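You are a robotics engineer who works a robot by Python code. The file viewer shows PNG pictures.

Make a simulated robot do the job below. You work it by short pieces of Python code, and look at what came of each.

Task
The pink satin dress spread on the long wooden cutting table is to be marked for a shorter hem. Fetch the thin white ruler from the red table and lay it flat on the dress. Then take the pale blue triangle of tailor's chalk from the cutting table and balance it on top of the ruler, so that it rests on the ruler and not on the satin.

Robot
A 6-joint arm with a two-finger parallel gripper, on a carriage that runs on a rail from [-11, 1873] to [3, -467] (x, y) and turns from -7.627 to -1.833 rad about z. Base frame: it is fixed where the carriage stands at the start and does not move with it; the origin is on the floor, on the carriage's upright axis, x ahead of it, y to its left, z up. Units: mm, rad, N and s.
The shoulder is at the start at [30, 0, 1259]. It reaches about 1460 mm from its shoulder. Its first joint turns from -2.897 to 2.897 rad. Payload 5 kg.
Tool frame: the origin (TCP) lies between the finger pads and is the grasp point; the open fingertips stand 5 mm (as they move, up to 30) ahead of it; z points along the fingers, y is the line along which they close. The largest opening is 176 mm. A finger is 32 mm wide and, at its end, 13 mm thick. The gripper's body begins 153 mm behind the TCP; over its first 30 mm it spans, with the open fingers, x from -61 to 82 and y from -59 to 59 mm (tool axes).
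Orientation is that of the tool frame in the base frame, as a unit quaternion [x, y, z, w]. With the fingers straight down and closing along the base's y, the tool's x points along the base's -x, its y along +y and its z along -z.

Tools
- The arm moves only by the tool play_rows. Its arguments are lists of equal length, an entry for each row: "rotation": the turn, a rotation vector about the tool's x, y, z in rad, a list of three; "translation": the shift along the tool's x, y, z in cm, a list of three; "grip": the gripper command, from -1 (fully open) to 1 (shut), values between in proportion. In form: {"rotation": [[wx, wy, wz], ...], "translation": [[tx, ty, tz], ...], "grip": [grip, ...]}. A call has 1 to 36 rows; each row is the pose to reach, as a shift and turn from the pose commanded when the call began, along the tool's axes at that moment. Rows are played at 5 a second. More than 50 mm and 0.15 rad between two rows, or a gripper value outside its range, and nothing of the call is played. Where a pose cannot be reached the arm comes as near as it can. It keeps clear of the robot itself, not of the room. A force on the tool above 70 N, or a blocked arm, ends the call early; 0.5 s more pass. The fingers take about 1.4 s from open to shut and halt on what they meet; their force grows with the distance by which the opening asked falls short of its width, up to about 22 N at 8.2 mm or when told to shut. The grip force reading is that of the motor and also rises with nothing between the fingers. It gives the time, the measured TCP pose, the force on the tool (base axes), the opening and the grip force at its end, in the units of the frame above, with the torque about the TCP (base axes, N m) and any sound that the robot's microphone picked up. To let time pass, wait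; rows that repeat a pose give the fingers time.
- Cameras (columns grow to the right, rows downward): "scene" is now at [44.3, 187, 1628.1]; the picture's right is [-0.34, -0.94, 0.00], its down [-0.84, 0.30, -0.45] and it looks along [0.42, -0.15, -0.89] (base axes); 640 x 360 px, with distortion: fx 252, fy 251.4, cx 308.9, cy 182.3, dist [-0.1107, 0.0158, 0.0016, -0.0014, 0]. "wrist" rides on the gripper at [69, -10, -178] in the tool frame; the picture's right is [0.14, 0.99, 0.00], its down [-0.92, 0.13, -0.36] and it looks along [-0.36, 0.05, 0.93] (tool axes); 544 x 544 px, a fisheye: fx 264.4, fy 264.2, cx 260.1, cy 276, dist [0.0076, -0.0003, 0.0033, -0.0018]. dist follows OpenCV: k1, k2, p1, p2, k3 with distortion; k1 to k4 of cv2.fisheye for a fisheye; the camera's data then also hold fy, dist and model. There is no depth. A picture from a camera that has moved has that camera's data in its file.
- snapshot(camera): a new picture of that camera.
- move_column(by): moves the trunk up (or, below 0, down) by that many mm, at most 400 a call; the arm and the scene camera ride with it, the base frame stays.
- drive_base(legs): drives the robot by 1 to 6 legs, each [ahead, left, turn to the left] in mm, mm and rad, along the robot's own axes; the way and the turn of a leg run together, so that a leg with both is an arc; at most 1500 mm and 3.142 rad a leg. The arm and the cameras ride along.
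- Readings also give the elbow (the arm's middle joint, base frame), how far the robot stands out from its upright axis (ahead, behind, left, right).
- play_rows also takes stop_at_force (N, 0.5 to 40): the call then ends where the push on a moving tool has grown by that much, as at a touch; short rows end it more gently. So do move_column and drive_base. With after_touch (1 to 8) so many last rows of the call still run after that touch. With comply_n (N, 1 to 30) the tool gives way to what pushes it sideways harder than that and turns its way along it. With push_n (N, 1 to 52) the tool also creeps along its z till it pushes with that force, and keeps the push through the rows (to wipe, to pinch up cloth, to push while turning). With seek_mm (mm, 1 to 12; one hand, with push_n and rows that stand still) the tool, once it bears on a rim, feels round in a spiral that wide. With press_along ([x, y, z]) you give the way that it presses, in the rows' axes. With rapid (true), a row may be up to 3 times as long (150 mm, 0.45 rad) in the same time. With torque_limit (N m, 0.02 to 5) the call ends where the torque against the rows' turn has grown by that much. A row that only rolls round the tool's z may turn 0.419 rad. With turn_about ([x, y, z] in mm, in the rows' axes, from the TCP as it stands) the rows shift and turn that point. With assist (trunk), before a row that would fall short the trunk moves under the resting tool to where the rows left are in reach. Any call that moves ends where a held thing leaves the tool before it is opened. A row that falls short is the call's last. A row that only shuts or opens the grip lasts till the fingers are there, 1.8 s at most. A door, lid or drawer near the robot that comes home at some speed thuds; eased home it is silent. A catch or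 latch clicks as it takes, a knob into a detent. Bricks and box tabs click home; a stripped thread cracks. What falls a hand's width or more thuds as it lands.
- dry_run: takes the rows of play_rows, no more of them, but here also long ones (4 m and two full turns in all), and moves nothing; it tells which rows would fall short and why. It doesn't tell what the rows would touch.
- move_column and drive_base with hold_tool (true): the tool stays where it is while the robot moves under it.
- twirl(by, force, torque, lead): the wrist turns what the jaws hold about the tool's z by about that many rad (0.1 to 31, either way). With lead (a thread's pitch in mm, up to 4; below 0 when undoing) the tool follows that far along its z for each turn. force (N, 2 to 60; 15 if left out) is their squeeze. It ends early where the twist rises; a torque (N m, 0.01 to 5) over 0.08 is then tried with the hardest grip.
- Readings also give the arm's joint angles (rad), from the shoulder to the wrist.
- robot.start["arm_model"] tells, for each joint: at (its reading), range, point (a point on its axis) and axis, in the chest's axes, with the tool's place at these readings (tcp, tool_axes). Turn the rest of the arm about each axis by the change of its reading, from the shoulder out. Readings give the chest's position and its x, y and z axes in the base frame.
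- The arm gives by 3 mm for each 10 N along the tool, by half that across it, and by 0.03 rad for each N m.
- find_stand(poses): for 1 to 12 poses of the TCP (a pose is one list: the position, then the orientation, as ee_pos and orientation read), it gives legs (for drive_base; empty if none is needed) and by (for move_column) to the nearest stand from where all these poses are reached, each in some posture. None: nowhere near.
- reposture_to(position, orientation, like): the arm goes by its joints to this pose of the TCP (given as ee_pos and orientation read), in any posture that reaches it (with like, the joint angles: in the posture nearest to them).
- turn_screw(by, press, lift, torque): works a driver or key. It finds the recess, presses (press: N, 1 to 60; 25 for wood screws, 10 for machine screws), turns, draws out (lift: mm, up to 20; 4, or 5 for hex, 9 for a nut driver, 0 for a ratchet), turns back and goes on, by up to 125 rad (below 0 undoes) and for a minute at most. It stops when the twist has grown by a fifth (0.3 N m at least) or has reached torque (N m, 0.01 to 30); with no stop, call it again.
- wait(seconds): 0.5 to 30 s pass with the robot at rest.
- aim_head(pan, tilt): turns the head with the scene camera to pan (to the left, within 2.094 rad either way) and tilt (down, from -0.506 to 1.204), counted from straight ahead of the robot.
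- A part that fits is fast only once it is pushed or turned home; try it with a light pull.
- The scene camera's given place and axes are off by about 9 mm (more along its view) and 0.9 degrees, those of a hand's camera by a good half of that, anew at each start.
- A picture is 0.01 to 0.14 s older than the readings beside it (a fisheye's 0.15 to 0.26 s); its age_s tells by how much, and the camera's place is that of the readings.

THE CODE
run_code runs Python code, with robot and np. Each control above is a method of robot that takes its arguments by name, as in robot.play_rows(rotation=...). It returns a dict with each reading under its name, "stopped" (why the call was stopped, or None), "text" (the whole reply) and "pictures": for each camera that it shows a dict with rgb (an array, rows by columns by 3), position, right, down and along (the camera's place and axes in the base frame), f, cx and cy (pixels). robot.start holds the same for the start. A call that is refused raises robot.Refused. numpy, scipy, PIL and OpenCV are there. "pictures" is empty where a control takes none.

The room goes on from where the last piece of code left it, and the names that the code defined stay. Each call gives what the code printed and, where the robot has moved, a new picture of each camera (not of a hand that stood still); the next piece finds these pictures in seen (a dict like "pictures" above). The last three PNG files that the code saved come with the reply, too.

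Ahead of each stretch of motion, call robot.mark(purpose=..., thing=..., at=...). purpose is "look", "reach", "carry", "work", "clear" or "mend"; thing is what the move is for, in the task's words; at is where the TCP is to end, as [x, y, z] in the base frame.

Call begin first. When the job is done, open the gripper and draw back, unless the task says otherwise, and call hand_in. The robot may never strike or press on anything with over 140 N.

Request:
begin()

```text
The code runs in /workdir/runs/start0.
clock: 0.0
ee_pos: [79.2, -653.0, 964.0]
orientation: [0.0, 1.0, 0.0, -0.001]
contact_force: [0.4, -0.1, 0.7]
wrist_torque: [0.0, 0.01, -0.02]
finger_gap: 175.9
grasp_force: 0.1
joint angles: [1.496, 0.703, 0.0, 2.096, 0.0, 0.342, -1.496]
elbow: [64.1, -453.3, 1724.0]
trunk travel left (down, up): [-226.0, 124.0]
robot x, y, heading: [-0.2, -2.5, -0.001]
stands out: [247.0, 247.0, 2104.0, 773.0]
chest position: [0.0, -1.0, 1258.9]
chest axes: [[1.0, 0.0, 0.0], [0.0, 1.0, 0.0], [0.0, 0.0, 1.0]]
head pan, tilt: [-0.344, 1.108]
at 0 s; pictures: scene, wrist
```

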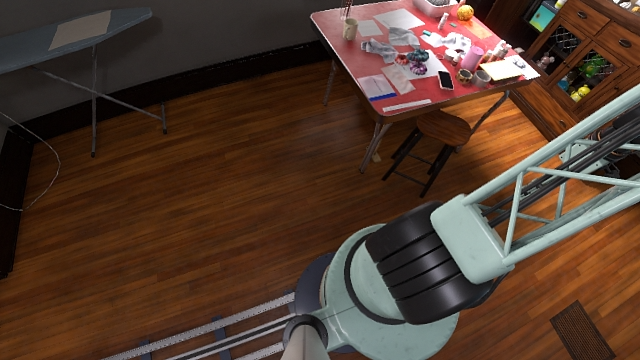

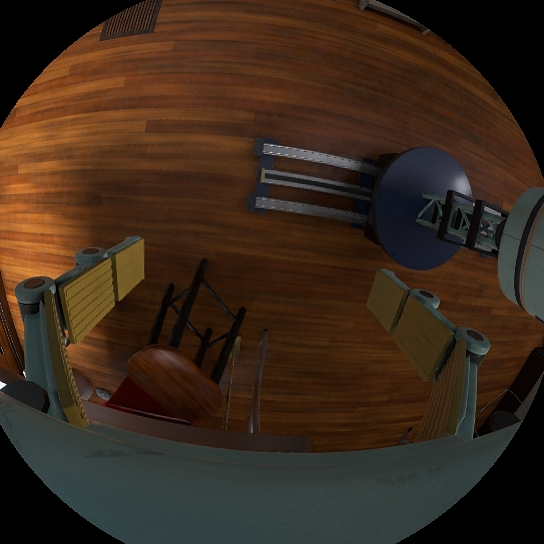

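```python
import numpy as np, cv2
from PIL import Image
s=robot.start
for k,v in s.items():
    if k!='pictures': print(k, v)
for c,p in s['pictures'].items():
    print(c,{k:v for k,v in p.items() if k!='rgb'})
im=s['pictures']['scene']['rgb']
Image.fromarray(im[0:180,290:610]).resize((1280,720),Image.LANCZOS).save('a.png')
```

```text
stopped None
text clock: 0.0
ee_pos: [79.2, -653.0, 964.0]
orientation: [0.0, 1.0, 0.0, -0.001]
contact_force: [0.4, -0.1, 0.7]
wrist_torque: [0.0, 0.01, -0.02]
finger_gap: 175.9
grasp_force: 0.1
joint angles: [1.496, 0.703, 0.0, 2.096, 0.0, 0.342, -1.496]
elbow: [64.1, -453.3, 1724.0]
trunk travel left (down, up): [-226.0, 124.0]
robot x, y, heading: [-0.2, -2.5, -0.001]
stands out: [247.0, 247.0, 2104.0, 773.0]
chest position: [0.0, -1.0, 1258.9]
chest axes: [[1.0, 0.0, 0.0], [0.0, 1.0, 0.0], [0.0, 0.0, 1.0]]
head pan, tilt: [-0.344, 1.108]
clock 0.0
ee_pos [79.2, -653.0, 964.0]
orientation [0.0, 1.0, 0.0, -0.001]
contact_force [0.4, -0.1, 0.7]
wrist_torque [0.0, 0.01, -0.02]
finger_gap 175.9
grasp_force 0.1
joint angles [1.496, 0.703, 0.0, 2.096, 0.0, 0.342, -1.496]
elbow [64.1, -453.3, 1724.0]
trunk travel left (down, up) [-226.0, 124.0]
robot x, y, heading [-0.2, -2.5, -0.001]
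stands out [247.0, 247.0, 2104.0, 773.0]
chest position [0.0, -1.0, 1258.9]
chest axes [[1.0, 0.0, 0.0], [0.0, 1.0, 0.0], [0.0, 0.0, 1.0]]
head pan, tilt [-0.344, 1.108]
arm_model {'at': [1.49592, 0.70424, 0.0, 2.09614, -0.00035, 0.34121, -1.49575], 'range': [[-2.86234, 2.86234], [-1.46608, 2.05949], [0.0, 0.0], [0.03491, 2.56563], [-2.86234, 2.86234], [-2.00713, 2.00713], [-3.00197, 3.00197]], 'point': [[30.0, 0.0, -178.0], [30.0, 0.0, 0.0], [39.4, -125.8, 148.5], [64.0, -453.6, 465.9], [70.9, -546.1, 339.1], [78.9, -652.9, 37.7], [78.9, -652.9, -32.3]], 'axis': [[0.0, 0.0, -1.0], [0.9972, 0.0748, 0.0], [0.0, 0.0, 0.0], [0.9972, 0.0748, 0.0], [0.025, -0.3338, -0.9423], [0.9972, 0.075, -0.0001], [-0.0001, -0.0001, -1.0]], 'slides': [False, False, False, False, False, False, False], 'tcp': [78.9, -652.9, -295.3], 'tool_axes': [[-1.0, -0.0001, 0.0001], [-0.0001, 1.0, -0.0001], [-0.0001, -0.0001, -1.0]]}
scene {'position': array([  44.3,  187. , 1628.1]), 'right': array([-0.3371, -0.9415,  0.    ]), 'down': array([-0.8425,  0.3016, -0.4463]), 'along': array([ 0.4202, -0.1504, -0.8949]), 'f': 252.0, 'cx': 308.9, 'cy': 182.3, 'fy': 251.4, 'dist': array([-0.1107,  0.0158,  0.0016, -0.0014,  0.    ]), 'model': 'radial', 'age_s': 0.024}
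wrist {'position': array([  10.3, -663.3, 1141.1]), 'right': array([-1.388e-01,  9.903e-01,  8.000e-04]), 'down': array([0.9228, 0.129 , 0.3629]), 'along': array([ 0.3593,  0.0511, -0.9319]), 'f': 264.4, 'cx': 260.1, 'cy': 276.0, 'fy': 264.2, 'dist': array([ 0.0076, -0.0003,  0.0033, -0.0018]), 'model': 'fisheye', 'age_s': 0.21}
at 0 s; pictures: a.png
```

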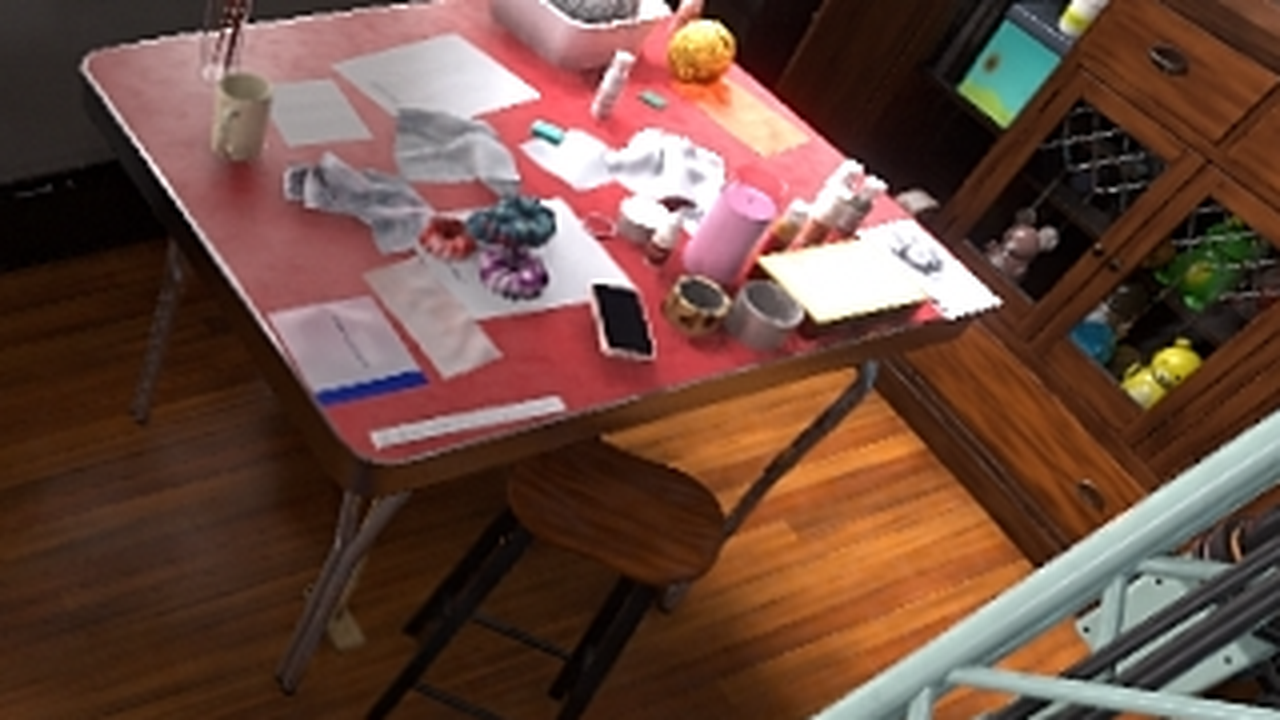

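```python
from scipy.spatial.transform import Rotation as Rot
def KD(p):
    return np.array([[p['f'],0,p['cx']],[0,p.get('fy',p['f']),p['cy']],[0,0,1.]]), np.array(p['dist'],float)
def ray(p,uv):
    K,D=KD(p); pts=np.array(uv,float).reshape(-1,1,2)
    if p['model']=='fisheye': n=cv2.fisheye.undistortPoints(pts,K,D)
    else: n=cv2.undistortPointsIter(pts,K,D,None,None,(3,100,1e-9))
    n=n.reshape(-1,2)
    d=n[:,:1]*p['right']+n[:,1:]*p['down']+p['along']
    return d/np.linalg.norm(d,axis=1,keepdims=True)
def onz(p,uv,z):
    d=ray(p,uv); t=(z-p['position'][2])/d[:,2]
    return p['position']+d*t[:,None]
def proj(p,P):
    P=np.array(P,float).reshape(-1,3)-p['position']
    c=np.stack([P@p['right'],P@p['down'],P@p['along']],1)
    K,D=KD(p)
    if p['model']=='fisheye': uv,_=cv2.fisheye.projectPoints(c.reshape(-1,1,3),np.zeros(3),np.zeros(3),K,D)
    else: uv,_=cv2.projectPoints(c.reshape(-1,1,3),np.zeros(3),np.zeros(3),K,D)
    return uv.reshape(-1,2)
def crop(p,box,sc,name):
    x0,y0,x1,y1=box
    Image.fromarray(p['rgb'][y0:y1,x0:x1]).resize(((x1-x0)*sc,(y1-y0)*sc),Image.BICUBIC).save(name)
np.set_printoptions(precision=1,suppress=True)
S0=s['pictures']['scene']; W0=s['pictures']['wrist']
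def c2(u,v): return (290+(u+.5)/4-.5,(v+.5)/4-.5)
for z in (700,750,800):
    print(z,onz(S0,[c2(370,433),c2(378,448),c2(559,395),c2(566,410),c2(365,465),c2(1000,303),c2(82,60)],z))
print(onz(S0,[c2(287,690),c2(141,420)],0))
robot.mark(purpose="look",thing="long wooden cutting table",at=s['ee_pos'])
r=robot.aim_head(pan=1.75,tilt=0.7)
print(r['text'])
```

```text
700 [[  746.8  -450.    700. ]
 [  721.6  -447.7   700. ]
 [  729.6  -724.1   700. ]
 [  703.8  -717.9   700. ]
 [  702.2  -419.2   700. ]
 [  699.9 -1572.7   700. ]
 [ 1664.5  -402.9   700. ]]
750 [[  709.   -415.7   750. ]
 [  685.1  -413.5   750. ]
 [  692.7  -675.    750. ]
 [  668.2  -669.2   750. ]
 [  666.7  -386.5   750. ]
 [  664.6 -1477.9   750. ]
 [ 1577.2  -371.2   750. ]]
800 [[  671.1  -381.3   800. ]
 [  648.6  -379.3   800. ]
 [  655.8  -626.    800. ]
 [  632.7  -620.4   800. ]
 [  631.3  -353.9   800. ]
 [  629.2 -1383.1   800. ]
 [ 1489.9  -339.4   800. ]]
[[ 757.3 -481.4    0. ]
 [1471.9 -471.3    0. ]]
clock: 2.4
ee_pos: [79.2, -653.0, 964.0]
orientation: [0.0, 1.0, 0.0, -0.001]
contact_force: [0.0, 0.0, 0.0]
wrist_torque: [0.0, 0.0, 0.01]
finger_gap: 175.9
grasp_force: 0.0
joint angles: [1.496, 0.703, 0.0, 2.096, 0.0, 0.34, -1.496]
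elbow: [64.1, -453.3, 1724.0]
trunk travel left (down, up): [-226.0, 124.0]
robot x, y, heading: [-0.2, -2.5, -0.001]
stands out: [247.0, 247.0, 2104.0, 773.0]
chest position: [0.0, -1.0, 1258.9]
chest axes: [[1.0, 0.0, 0.0], [0.0, 1.0, 0.0], [0.0, 0.0, 1.0]]
head pan, tilt: [1.751, 0.698]
at 2 s; pictures: scene, wrist
```

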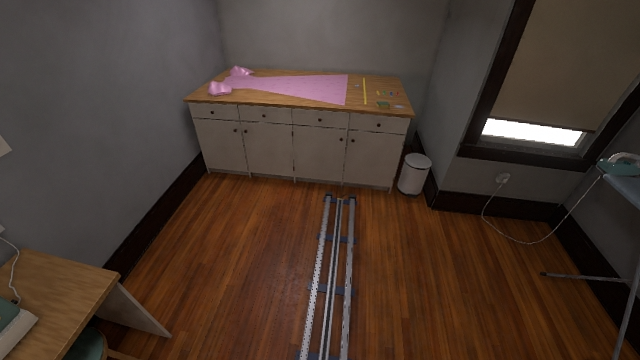

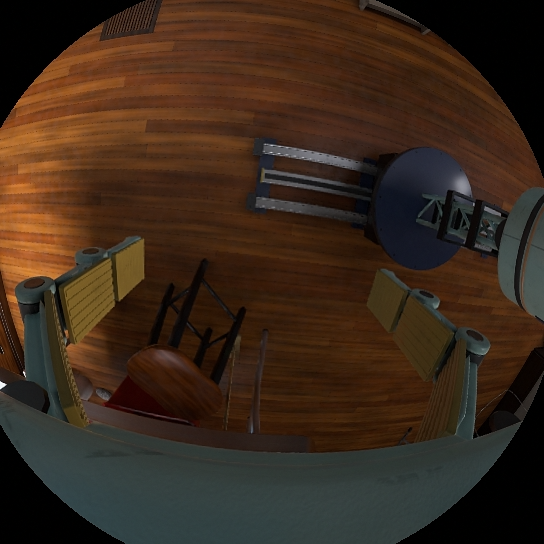

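```python
S1=seen['scene']
print({k:v for k,v in S1.items() if k!='rgb'})
crop(S1,(170,50,440,210),5,'a.png')
print(onz(S1,[(208,172),(391,192)],0))
for z in (850,900,950):
    print(z,onz(S1,[(185,99),(415,114),(400,76),(228,70),(345,104),(348,74),(398,107),(357,86)],z))
crop(W0,(60,320,340,470),4,'b.png')
```

```text
{'position': array([ -36.9,  303.3, 1661.9]), 'right': array([1. , 0.2, 0. ]), 'down': array([ 0.1, -0.6, -0.8]), 'along': array([-0.1,  0.8, -0.6]), 'f': 252.0, 'cx': 308.9, 'cy': 182.3, 'fy': 251.4, 'dist': array([-0.1,  0. ,  0. , -0. ,  0. ]), 'model': 'radial', 'age_s': 0.017}
[[-1512.   2226.4     0. ]
 [  438.1  2248.8     0. ]]
850 [[-1495.1  2192.    850. ]
 [  453.   2215.8   850. ]
 [  446.8  3216.8   850. ]
 [-1492.8  3082.5   850. ]
 [  -98.   2286.5   850. ]
 [ -119.4  3135.6   850. ]
 [  332.1  2322.9   850. ]
 [  -12.6  2757.5   850. ]]
900 [[-1405.3  2075.7   900. ]
 [  422.8  2098.    900. ]
 [  417.   3037.3   900. ]
 [-1403.1  2911.4   900. ]
 [  -94.3  2164.3   900. ]
 [ -114.4  2961.2   900. ]
 [  309.4  2198.5   900. ]
 [  -14.1  2606.4   900. ]]
950 [[-1315.5  1959.4   950. ]
 [  392.7  1980.2   950. ]
 [  387.2  2857.9   950. ]
 [-1313.5  2740.2   950. ]
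 [  -90.5  2042.2   950. ]
 [ -109.3  2786.8   950. ]
 [  286.7  2074.1   950. ]
 [  -15.6  2455.2   950. ]]
at 2 s; pictures: a.png, b.png
```

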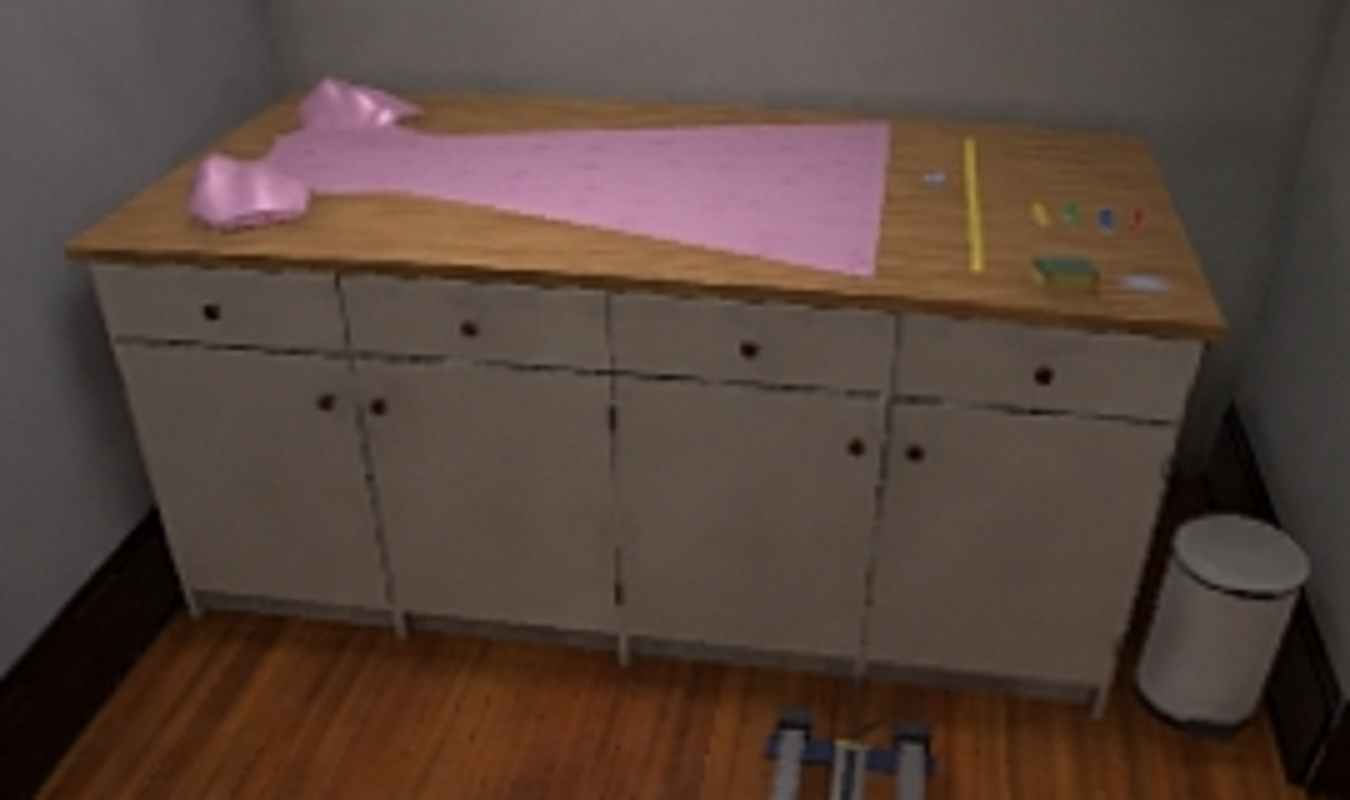

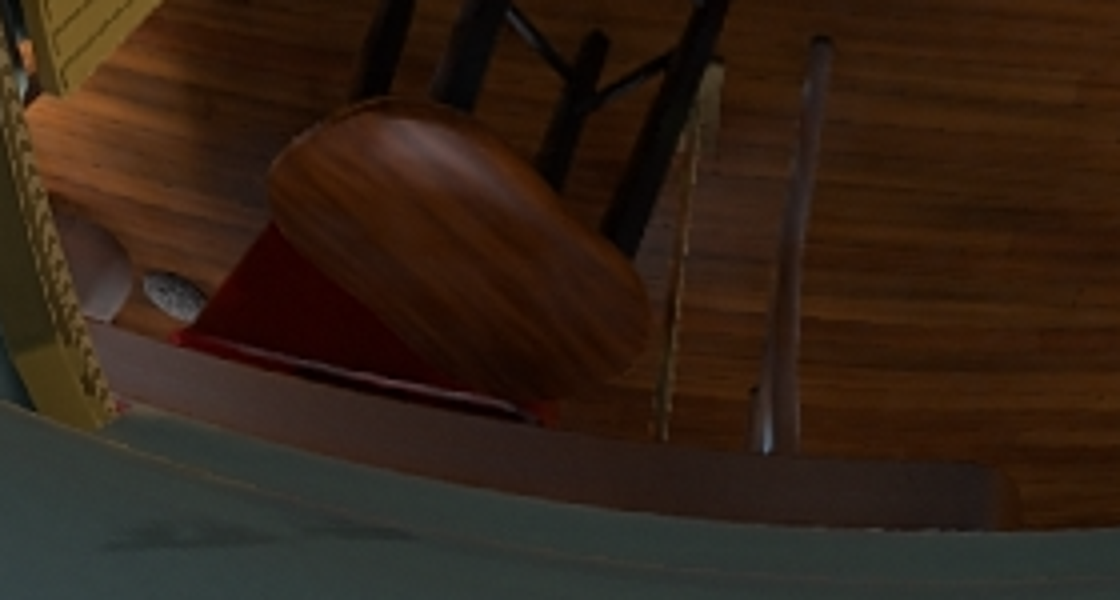

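```python
np.set_printoptions(precision=3,suppress=True)
def Rdown(yaw): return Rot.from_euler('z',yaw)*Rot.from_quat([0,1,0,0])
def g_of(gap): return float(np.clip(1-gap/88.,-1,1))
ST={'p':np.array(r['ee_pos'],float),'R':Rot.from_quat(r['orientation']),'g':-1.0}
def mkrows(Ps,Rs,Gs):
    p0,R0=ST['p'],ST['R']
    return dict(rotation=[(R0.inv()*R).as_rotvec().tolist() for R in Rs],
                translation=[(R0.inv().apply(np.array(P)-p0)/10).tolist() for P in Ps],grip=[float(g) for g in Gs])
def plan(p,R=None,g=None,step=45,astep=0.13,nmin=3,via=None,hold=0):
    p0,R0,g0=ST['p'],ST['R'],ST['g']; p=np.array(p,float)
    R=R0 if R is None else R; g=g0 if g is None else g
    rv=(R0.inv()*R).as_rotvec()
    for n in range(nmin,37):
        t=0.5-0.5*np.cos(np.pi*np.arange(0,n+1)/n)
        if via is None: Ps=p0+(p-p0)*t[:,None]
        else: Ps=(1-t[:,None])**2*p0+2*(t*(1-t))[:,None]*np.array(via,float)+t[:,None]**2*p
        if np.linalg.norm(np.diff(Ps,axis=0),axis=1).max()<=step and np.diff(t).max()*np.linalg.norm(rv)<=astep: break
    Ps=list(Ps[1:]); Rs=[R0*Rot.from_rotvec(rv*k) for k in t[1:]]; Gs=[g0+(g-g0)*k for k in t[1:]]
    Ps+= [Ps[-1]]*hold; Rs+=[Rs[-1]]*hold; Gs+=[Gs[-1]]*hold
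    return mkrows(Ps,Rs,Gs),(p,R,g)
def brief(r):
    print('\n'.join(l for l in r['text'].split('\n') if not l.startswith(('chest','stands','trunk','head'))))
def go(p,R=None,g=None,step=45,astep=0.13,nmin=3,via=None,hold=0,**kw):
    rows,(p,R,g)=plan(p,R,g,step,astep,nmin,via,hold)
    r=robot.play_rows(**rows,**kw)
    if r['stopped']: ST.update(p=np.array(r['ee_pos'],float),R=Rot.from_quat(r['orientation']),g=g); print('STOPPED',r['stopped'])
    else: ST.update(p=p,R=R,g=g)
    brief(r); return r
rows,_=plan([689,-543,900],Rdown(np.pi/2-0.065),g_of(60))
print(len(rows['grip']),robot.dry_run(**rows)['text'])
```

```text
22 every row is in reach
at 2 s; pictures: scene, wrist
```

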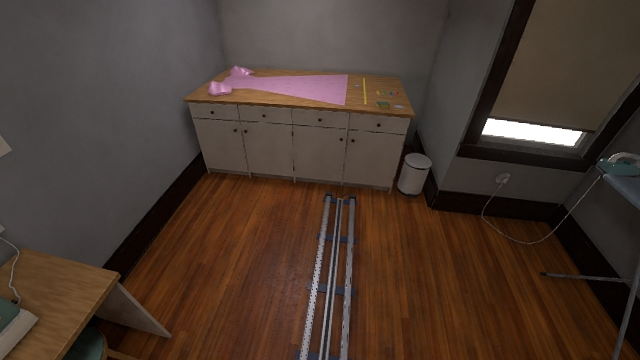

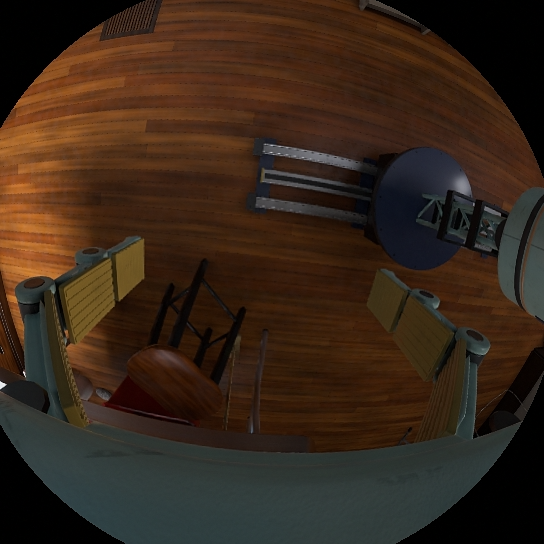

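```python
robot.mark(purpose="look",thing="thin white ruler",at=ST['p'].tolist())
robot.aim_head(pan=-0.6,tilt=0.75)
robot.mark(purpose="reach",thing="thin white ruler",at=[689,-543,890])
r=go([689,-543,890],Rdown(np.pi/2-0.065),g_of(60))
```

```text
clock: 10.0
ee_pos: [688.9, -542.9, 890.2]
orientation: [-0.683, 0.73, -0.001, -0.002]
contact_force: [0.2, 0.6, 0.3]
wrist_torque: [0.01, -0.01, 0.0]
finger_gap: 59.5
grasp_force: 0.1
joint angles: [0.688, 0.96, 0.0, 1.606, -0.007, 0.572, -2.187]
elbow: [460.9, -354.7, 1594.7]
joints allow a turn about the tool's z of: [5.061, -0.698]
robot x, y, heading: [-0.2, -2.5, -0.001]
at 10 s; pictures: scene, wrist
```

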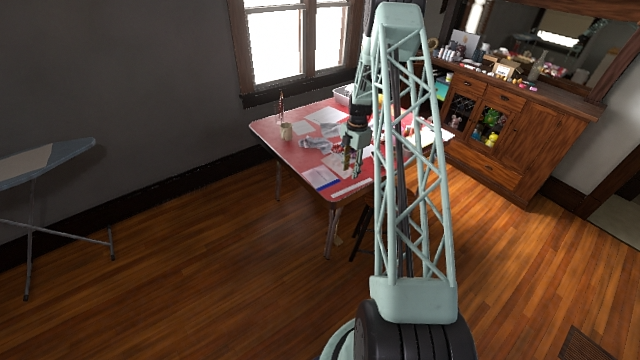

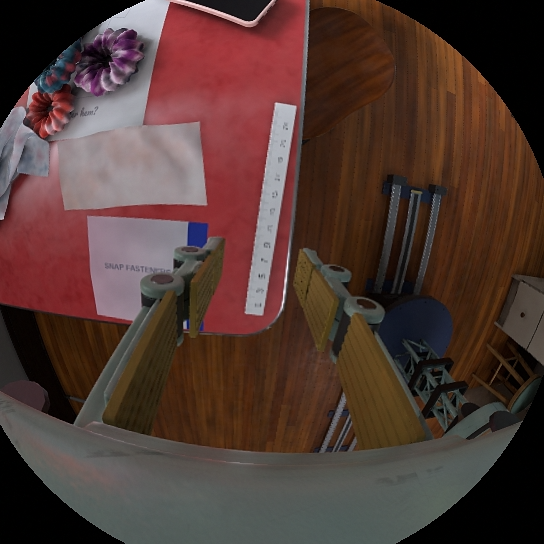

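```python
S2=seen['scene']; W2=seen['wrist']
crop(W2,(240,85,330,145),10,'a.png')
crop(W2,(180,220,350,350),6,'b.png')
crop(S2,(300,140,390,210),12,'c.png')
print({k:v for k,v in W2.items() if k!='rgb'})
print({k:v for k,v in S2.items() if k!='rgb'})
```

```text
{'position': array([ 694.7, -612. , 1070. ]), 'right': array([-0.998, -0.071, -0.001]), 'down': array([-0.066,  0.931,  0.359]), 'along': array([-0.024,  0.358, -0.933]), 'f': 264.4, 'cx': 260.1, 'cy': 276.0, 'fy': 264.2, 'dist': array([ 0.008, -0.   ,  0.003, -0.002]), 'model': 'fisheye', 'age_s': 0.223}
{'position': array([  56.,  158., 1657.]), 'right': array([-0.565, -0.826,  0.   ]), 'down': array([-0.564,  0.385, -0.731]), 'along': array([ 0.603, -0.412, -0.683]), 'f': 252.0, 'cx': 308.9, 'cy': 182.3, 'fy': 251.4, 'dist': array([-0.111,  0.016,  0.002, -0.001,  0.   ]), 'model': 'radial', 'age_s': 0.037}
at 10 s; pictures: a.png, b.png, c.png
```

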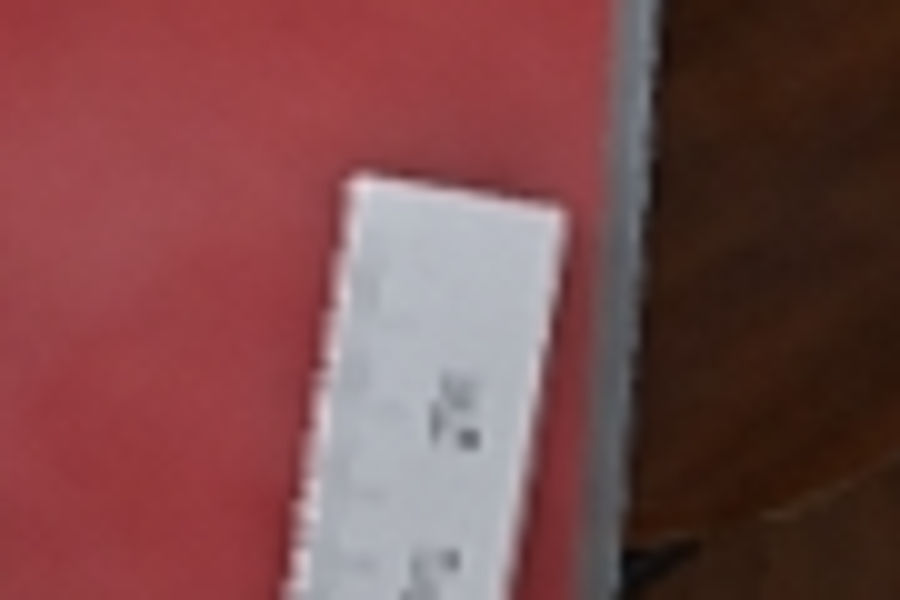

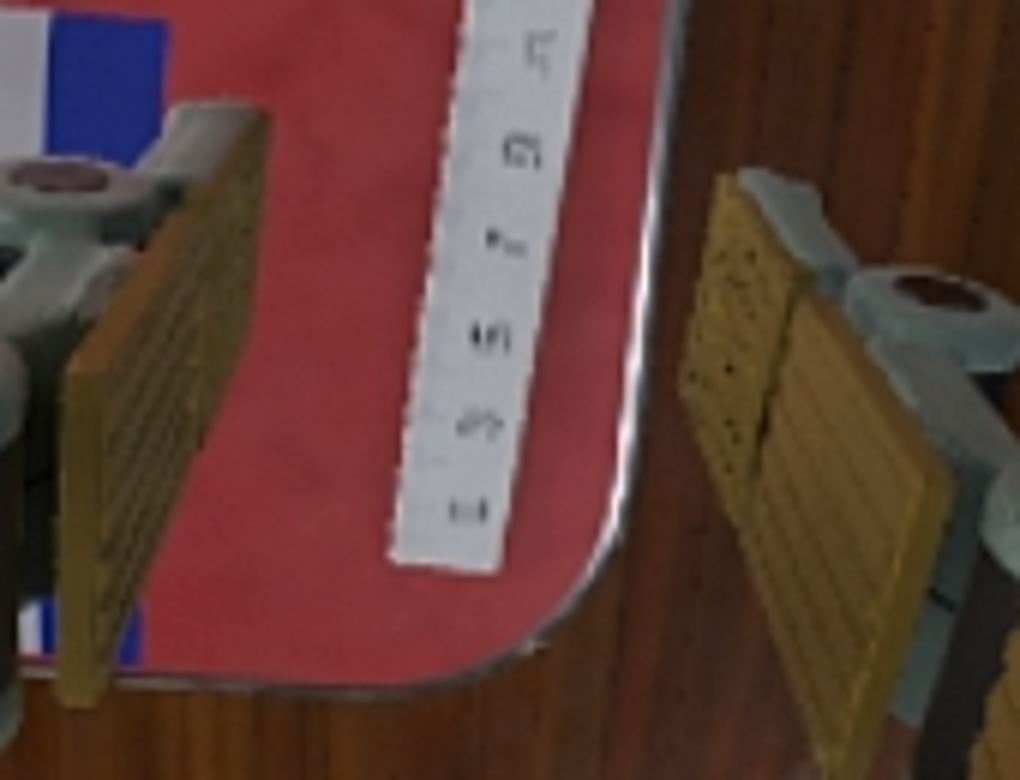

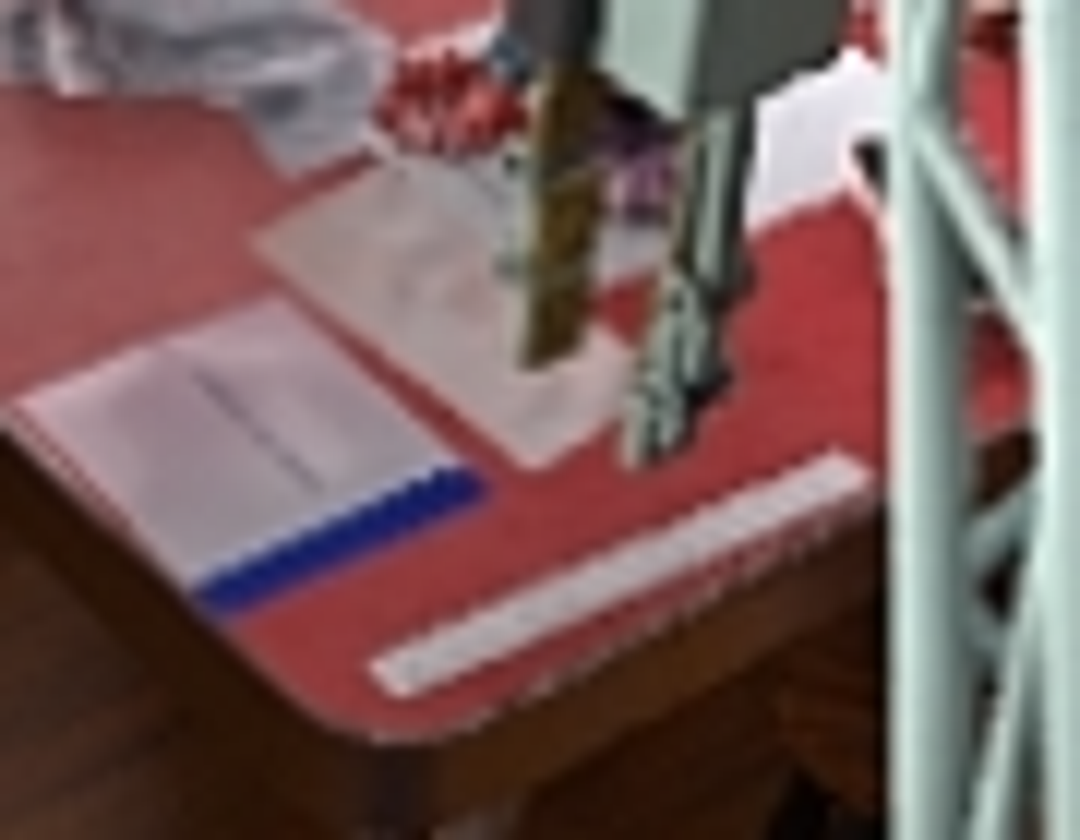

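```python
def un(box,sc,pts): return (np.array(pts,float)+.5)/sc-.5+np.array(box[:2])
def tri(obs):
    A=np.zeros((3,3)); b=np.zeros(3); L=[]
    for p,uv,w in obs:
        d=ray(p,[uv])[0]; M=np.eye(3)-np.outer(d,d); A+=w*M; b+=w*M@p['position']; L.append((M,p['position']))
    X=np.linalg.solve(A,b); return X,[round(float(np.linalg.norm(M@(X-o))),1) for M,o in L]
w2=np.vstack([un((240,85),10,[(349,174),(567,210)]),un((180,220),6,[(499,573),(388,561)])])
s2=un((300,140),12,[(832,448),(872,480),(402,700),(366,664)])
s0=[c2(559,395),c2(566,410),c2(378,448),c2(370,433)]
for i in range(4): print(tri([(W2,w2[i],10),(S2,s2[i],1),(S0,s0[i],1)]))
for z in (740,750,760):
    C=onz(W2,w2,z); print(z,C,C.mean(0),np.linalg.norm(C-np.roll(C,1,0),axis=1))
# table edge
print(onz(W2,np.vstack([un((240,85),10,[(600,200),(645,200)]),un((180,220),6,[(650,130),(670,130),(625,450),(640,450)])]),750))
# fingertips in tool frame
Rm=Rot.from_quat(r['orientation']); pm=np.array(r['ee_pos'])
for uv,y in (((272,113),-29.75),((250,332),-29.75),((718,176),29.75),((680,388),29.75)):
    d=Rm.inv().apply(ray(W2,un((180,220),6,[uv]))[0]); o=Rm.inv().apply(W2['position']-pm)
    print(o, o+d*(y-o[1])/d[1], [o+d*(z-o[2])/d[2] for z in (20,30)])
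```

```text
(array([ 688.436, -704.127,  750.544]), [5.2, 28.9, 24.9])
(array([ 662.911, -701.415,  752.644]), [5.4, 27.2, 28.6])
(array([ 680.613, -427.164,  745.059]), [2.7, 16.3, 13.0])
(array([ 706.628, -428.008,  743.91 ]), [2.5, 15.8, 10.7])
740 [[ 684.761 -711.529  740.   ]
 [ 658.058 -709.649  740.   ]
 [ 678.146 -426.084  740.   ]
 [ 704.674 -427.41   740.   ]] [ 681.409 -568.668  740.   ] [284.816  26.769 284.275  26.561]
750 [[ 685.062 -708.513  750.   ]
 [ 659.168 -706.69   750.   ]
 [ 678.647 -431.718  750.   ]
 [ 704.371 -433.004  750.   ]] [ 681.812 -569.981  750.   ] [276.186  25.958 275.661  25.756]
760 [[ 685.363 -705.497  760.   ]
 [ 660.278 -703.731  760.   ]
 [ 679.149 -437.352  760.   ]
 [ 704.069 -438.597  760.   ]] [ 682.215 -571.294  760.   ] [267.555  25.147 267.047  24.951]
[[ 655.346 -708.508  750.   ]
 [ 650.001 -709.248  750.   ]
 [ 655.134 -538.071  750.   ]
 [ 650.964 -538.409  750.   ]
 [ 652.956 -465.004  750.   ]
 [ 649.597 -465.228  750.   ]]
[  69.332  -10.15  -179.517] [ 23.731 -29.75    3.702] [array([ 19.674, -31.493,  20.   ]), array([ 17.185, -32.563,  30.   ])]
[  69.332  -10.15  -179.517] [ -4.046 -29.75    2.664] [array([-11.029, -31.615,  20.   ]), array([-15.057, -32.691,  30.   ])]
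[  69.332  -10.15  -179.517] [15.897 29.75  33.528] [array([19.29 , 27.216, 20.   ]), array([16.782, 29.089, 30.   ])]
[  69.332  -10.15  -179.517] [-15.63   29.75   31.225] [array([-11.105,  27.625,  20.   ]), array([-15.136,  29.518,  30.   ])]
at 10 s; pictures: none, as the robot has not moved
```

```python
robot.mark(purpose="reach",thing="thin white ruler",at=[680,-568,778])
r=go([680.3,-568,812],Rdown(np.pi/2-0.070),g_of(38),step=25)
r3=r
```

```text
clock: 11.9
ee_pos: [680.1, -567.0, 810.9]
orientation: [-0.683, 0.73, 0.001, -0.001]
contact_force: [0.9, 0.0, 0.5]
wrist_torque: [-0.03, -0.03, 0.01]
finger_gap: 36.9
grasp_force: 0.1
joint angles: [0.717, 1.07, 0.0, 1.553, 0.0, 0.52, -2.222]
elbow: [477.2, -387.4, 1529.0]
joints allow a turn about the tool's z of: [5.236, -0.698]
robot x, y, heading: [-0.2, -2.5, -0.001]
at 12 s; pictures: scene, wrist
```

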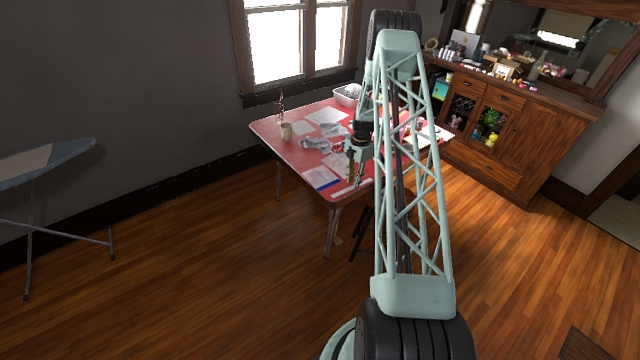

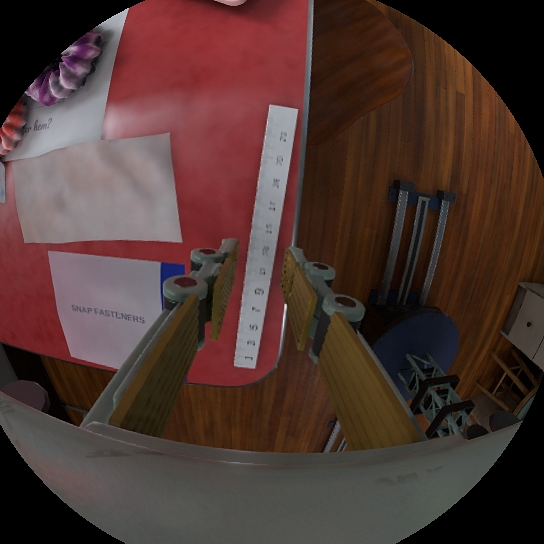

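```python
S3=seen['scene']; W3=seen['wrist']
crop(W3,(240,85,330,145),10,'a.png')
crop(W3,(200,220,320,310),9,'b.png')
crop(W3,(210,335,300,395),10,'c.png')
print({k:v for k,v in W3.items() if k!='rgb'})
```

```text
{'position': array([ 687. , -637.9,  990.5]), 'right': array([-0.998, -0.071, -0.   ]), 'down': array([-0.066,  0.929,  0.364]), 'along': array([-0.026,  0.363, -0.931]), 'f': 264.4, 'cx': 260.1, 'cy': 276.0, 'fy': 264.2, 'dist': array([ 0.008, -0.   ,  0.003, -0.002]), 'model': 'fisheye', 'age_s': 0.217}
at 12 s; pictures: a.png, b.png, c.png
```

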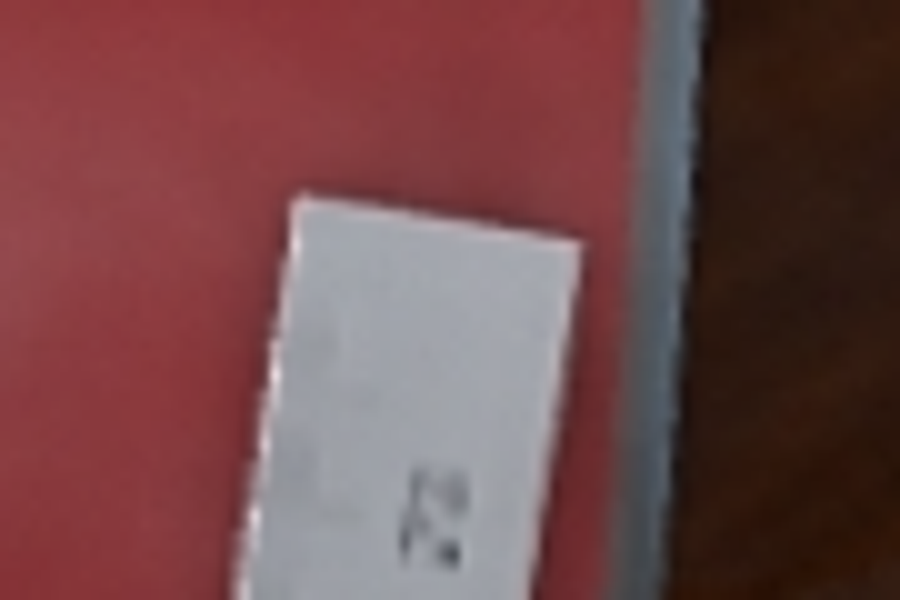

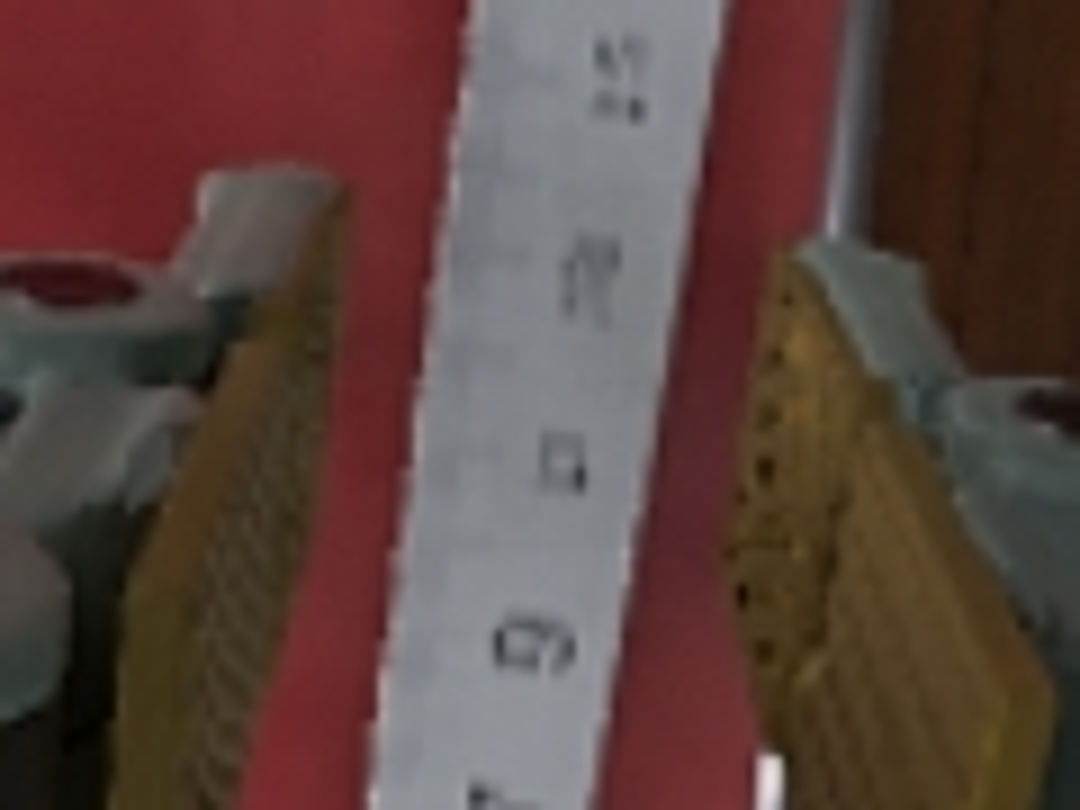

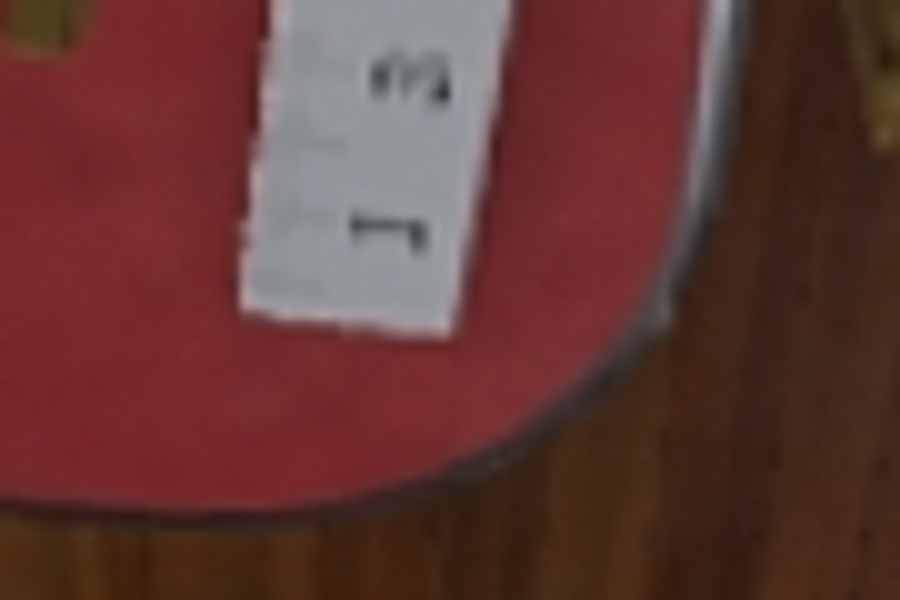

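```python
w3=np.vstack([un((240,85),10,[(295,194),(584,241)]),un((210,335),10,[(453,338),(237,314)])])
for i in range(4): print(tri([(W2,w2[i],1),(W3,w3[i],1)]))
for z in (745,750,755,760,765):
    for W,w in ((W2,w2),(W3,w3)):
        C=onz(W,w,z); d=(C[2]+C[3]-C[0]-C[1]); print(z,C.mean(0),np.linalg.norm(C-np.roll(C,1,0),axis=1),np.arctan2(d[0],d[1]))
Rm=Rot.from_quat(r['orientation']); pm=np.array(r['ee_pos'])
for uv in ((355,183),(318,520),(772,245),(722,570)):
    d=Rm.inv().apply(ray(W3,un((200,220),9,[uv]))[0]); o=Rm.inv().apply(W3['position']-pm)
    print(o, [o+d*(z-o[2])/d[2] for z in (20,30)], onz(W3,un((200,220),9,[uv]),pm[2]-29))
```

```text
(array([ 684.86 , -703.108,  765.23 ]), [1.0, 1.0])
(array([ 670.845, -675.558,  855.222]), [0.0, 0.0])
(array([ 679.167, -441.038,  766.589]), [0.3, 0.3])
(array([ 703.384, -441.589,  765.491]), [0.5, 0.5])
745 [ 681.611 -569.325  745.   ] [280.501  26.364 279.968  26.158] 0.07034697519452471
745 [ 680.998 -564.992  745.   ] [285.193  26.337 284.959  26.288] 0.07156209429842106
750 [ 681.812 -569.981  750.   ] [276.186  25.958 275.661  25.756] 0.07034697519452525
750 [ 681.121 -566.477  750.   ] [279.384  25.801 279.155  25.753] 0.071562094298421
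755 [ 682.014 -570.638  755.   ] [271.87   25.553 271.354  25.353] 0.07034697519452499
755 [ 681.243 -567.962  755.   ] [273.576  25.264 273.352  25.217] 0.07156209429842136
760 [ 682.215 -571.294  760.   ] [267.555  25.147 267.047  24.951] 0.07034697519452511
760 [ 681.365 -569.447  760.   ] [267.767  24.728 267.548  24.682] 0.07156209429842111
765 [ 682.416 -571.951  765.   ] [263.239  24.741 262.739  24.549] 0.07034697519452525
765 [ 681.487 -570.932  765.   ] [261.959  24.191 261.744  24.146] 0.07156209429842106
[  70.302  -11.088 -179.625] [array([ 20.623, -21.319,  20.   ]), array([ 18.135, -21.831,  30.   ])] [[ 700.524 -586.802  781.9  ]]
[  70.302  -11.088 -179.625] [array([-10.91 , -21.176,  20.   ]), array([-14.978, -21.681,  30.   ])] [[ 702.564 -553.92   781.9  ]]
[  70.302  -11.088 -179.625] [array([20.113, 15.191, 20.   ]), array([17.599, 16.507, 30.   ])] [[ 662.487 -583.708  781.9  ]]
[  70.302  -11.088 -179.625] [array([-10.706,  15.826,  20.   ]), array([-14.764,  17.174,  30.   ])] [[ 663.966 -551.519  781.9  ]]
at 12 s; pictures: none, as the robot has not moved
```

```python
def descend(xy,zs,g=None,f=3.0):
    g=ST['g'] if g is None else g
    p0=ST['p']; Ps=[]
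    for i,z in enumerate(zs):
        k=min(1,(i+1)/3); Ps.append([p0[0]+(xy[0]-p0[0])*k,p0[1]+(xy[1]-p0[1])*k,z])
    rows=mkrows(Ps,[ST['R']]*len(Ps),[g]*len(Ps))
    r=robot.play_rows(**rows,stop_at_force=f)
    if r['stopped']: ST.update(p=np.array(r['ee_pos'],float),g=g); print('STOPPED',r['stopped'])
    else: ST.update(p=np.array(Ps[-1],float),g=g)
    brief(r); return r
robot.mark(purpose="reach",thing="thin white ruler",at=[679.3,-568.7,788])
r=descend([679.3,-568.7],[808,803,799,796]+list(np.arange(794,779,-1.2)),f=2.5)
```

```text
STOPPED stopped in row 11: the force on the tool changed by as much as was asked; the commanded pose now lies on the row's line, as far along as the tool got
clock: 14.7
ee_pos: [679.8, -569.1, 788.8]
orientation: [-0.683, 0.73, 0.0, -0.001]
contact_force: [0.1, 0.4, 0.1]
wrist_torque: [-0.03, 0.01, 0.03]
finger_gap: 36.9
grasp_force: 0.0
joint angles: [0.719, 1.1, 0.0, 1.545, 0.0, 0.499, -2.224]
elbow: [480.4, -393.3, 1516.5]
joints allow a turn about the tool's z of: [5.236, -0.698]
robot x, y, heading: [-0.2, -2.5, -0.001]
stopped in row 11: the force on the tool changed by as much as was asked; the commanded pose now lies on the row's line, as far along as the tool got
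at 15 s; pictures: scene, wrist
```

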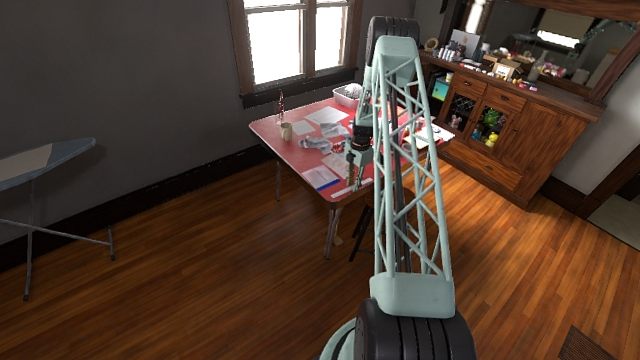

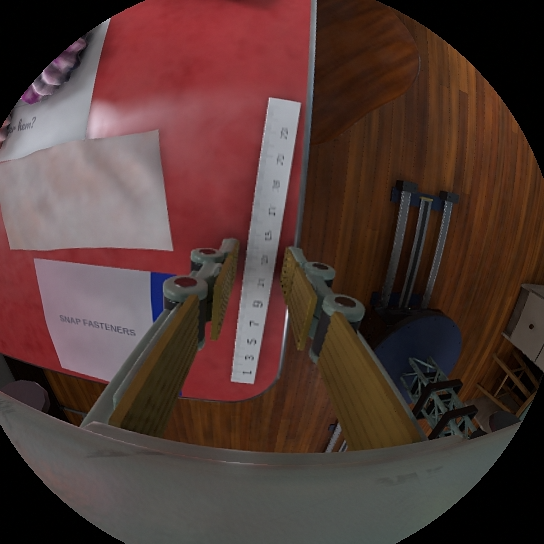

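```python
W4=seen['wrist']
def grip_to(gaps):
    n=len(gaps); gs=[g_of(x) for x in gaps]
    r=robot.play_rows(rotation=[[0,0,0]]*n,translation=[[0,0,0]]*n,grip=gs); ST['g']=gs[-1]
    if r['stopped']: print('STOPPED',r['stopped'])
    brief(r); return r
r=grip_to([32,27,22,17])
```

```text
clock: 15.9
ee_pos: [677.9, -568.6, 790.7]
orientation: [-0.683, 0.73, 0.0, -0.001]
contact_force: [-1.3, 0.7, 3.8]
mean force: [-0.23, 0.01, 0.86]
wrist_torque: [0.01, 0.0, -0.02]
finger_gap: 16.1
grasp_force: 0.1
joint angles: [0.719, 1.098, 0.0, 1.545, 0.0, 0.499, -2.224]
elbow: [478.1, -395.7, 1516.7]
joints allow a turn about the tool's z of: [5.236, -0.698]
robot x, y, heading: [-0.2, -2.5, -0.001]
at 16 s; pictures: scene, wrist
```

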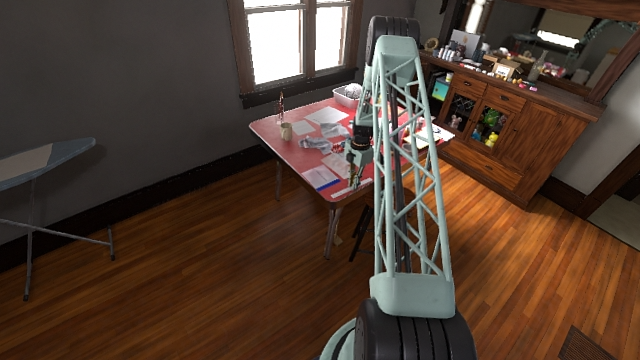

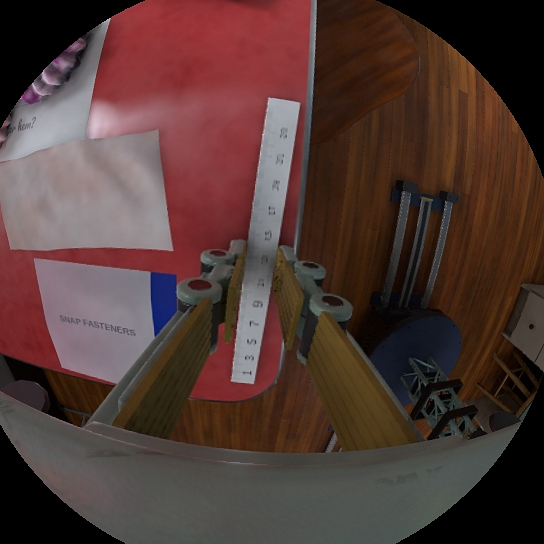

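```python
W5a=seen['wrist']
q=robot.snapshot(camera='wrist'); print(q['text'])
W5=q['pictures']['wrist']
crop(W4,(200,220,320,310),9,'a.png')
crop(W5a,(200,220,320,310),9,'b.png')
crop(W5,(200,220,320,310),9,'c.png')
print(W4['position'],W5a['position'],W5['position'])
```

```text
taken
[ 683.9 -638.   967.3] [ 684.1 -638.2  968.8] [ 684.1 -638.2  968.8]
at 16 s; pictures: a.png, b.png, c.png
```

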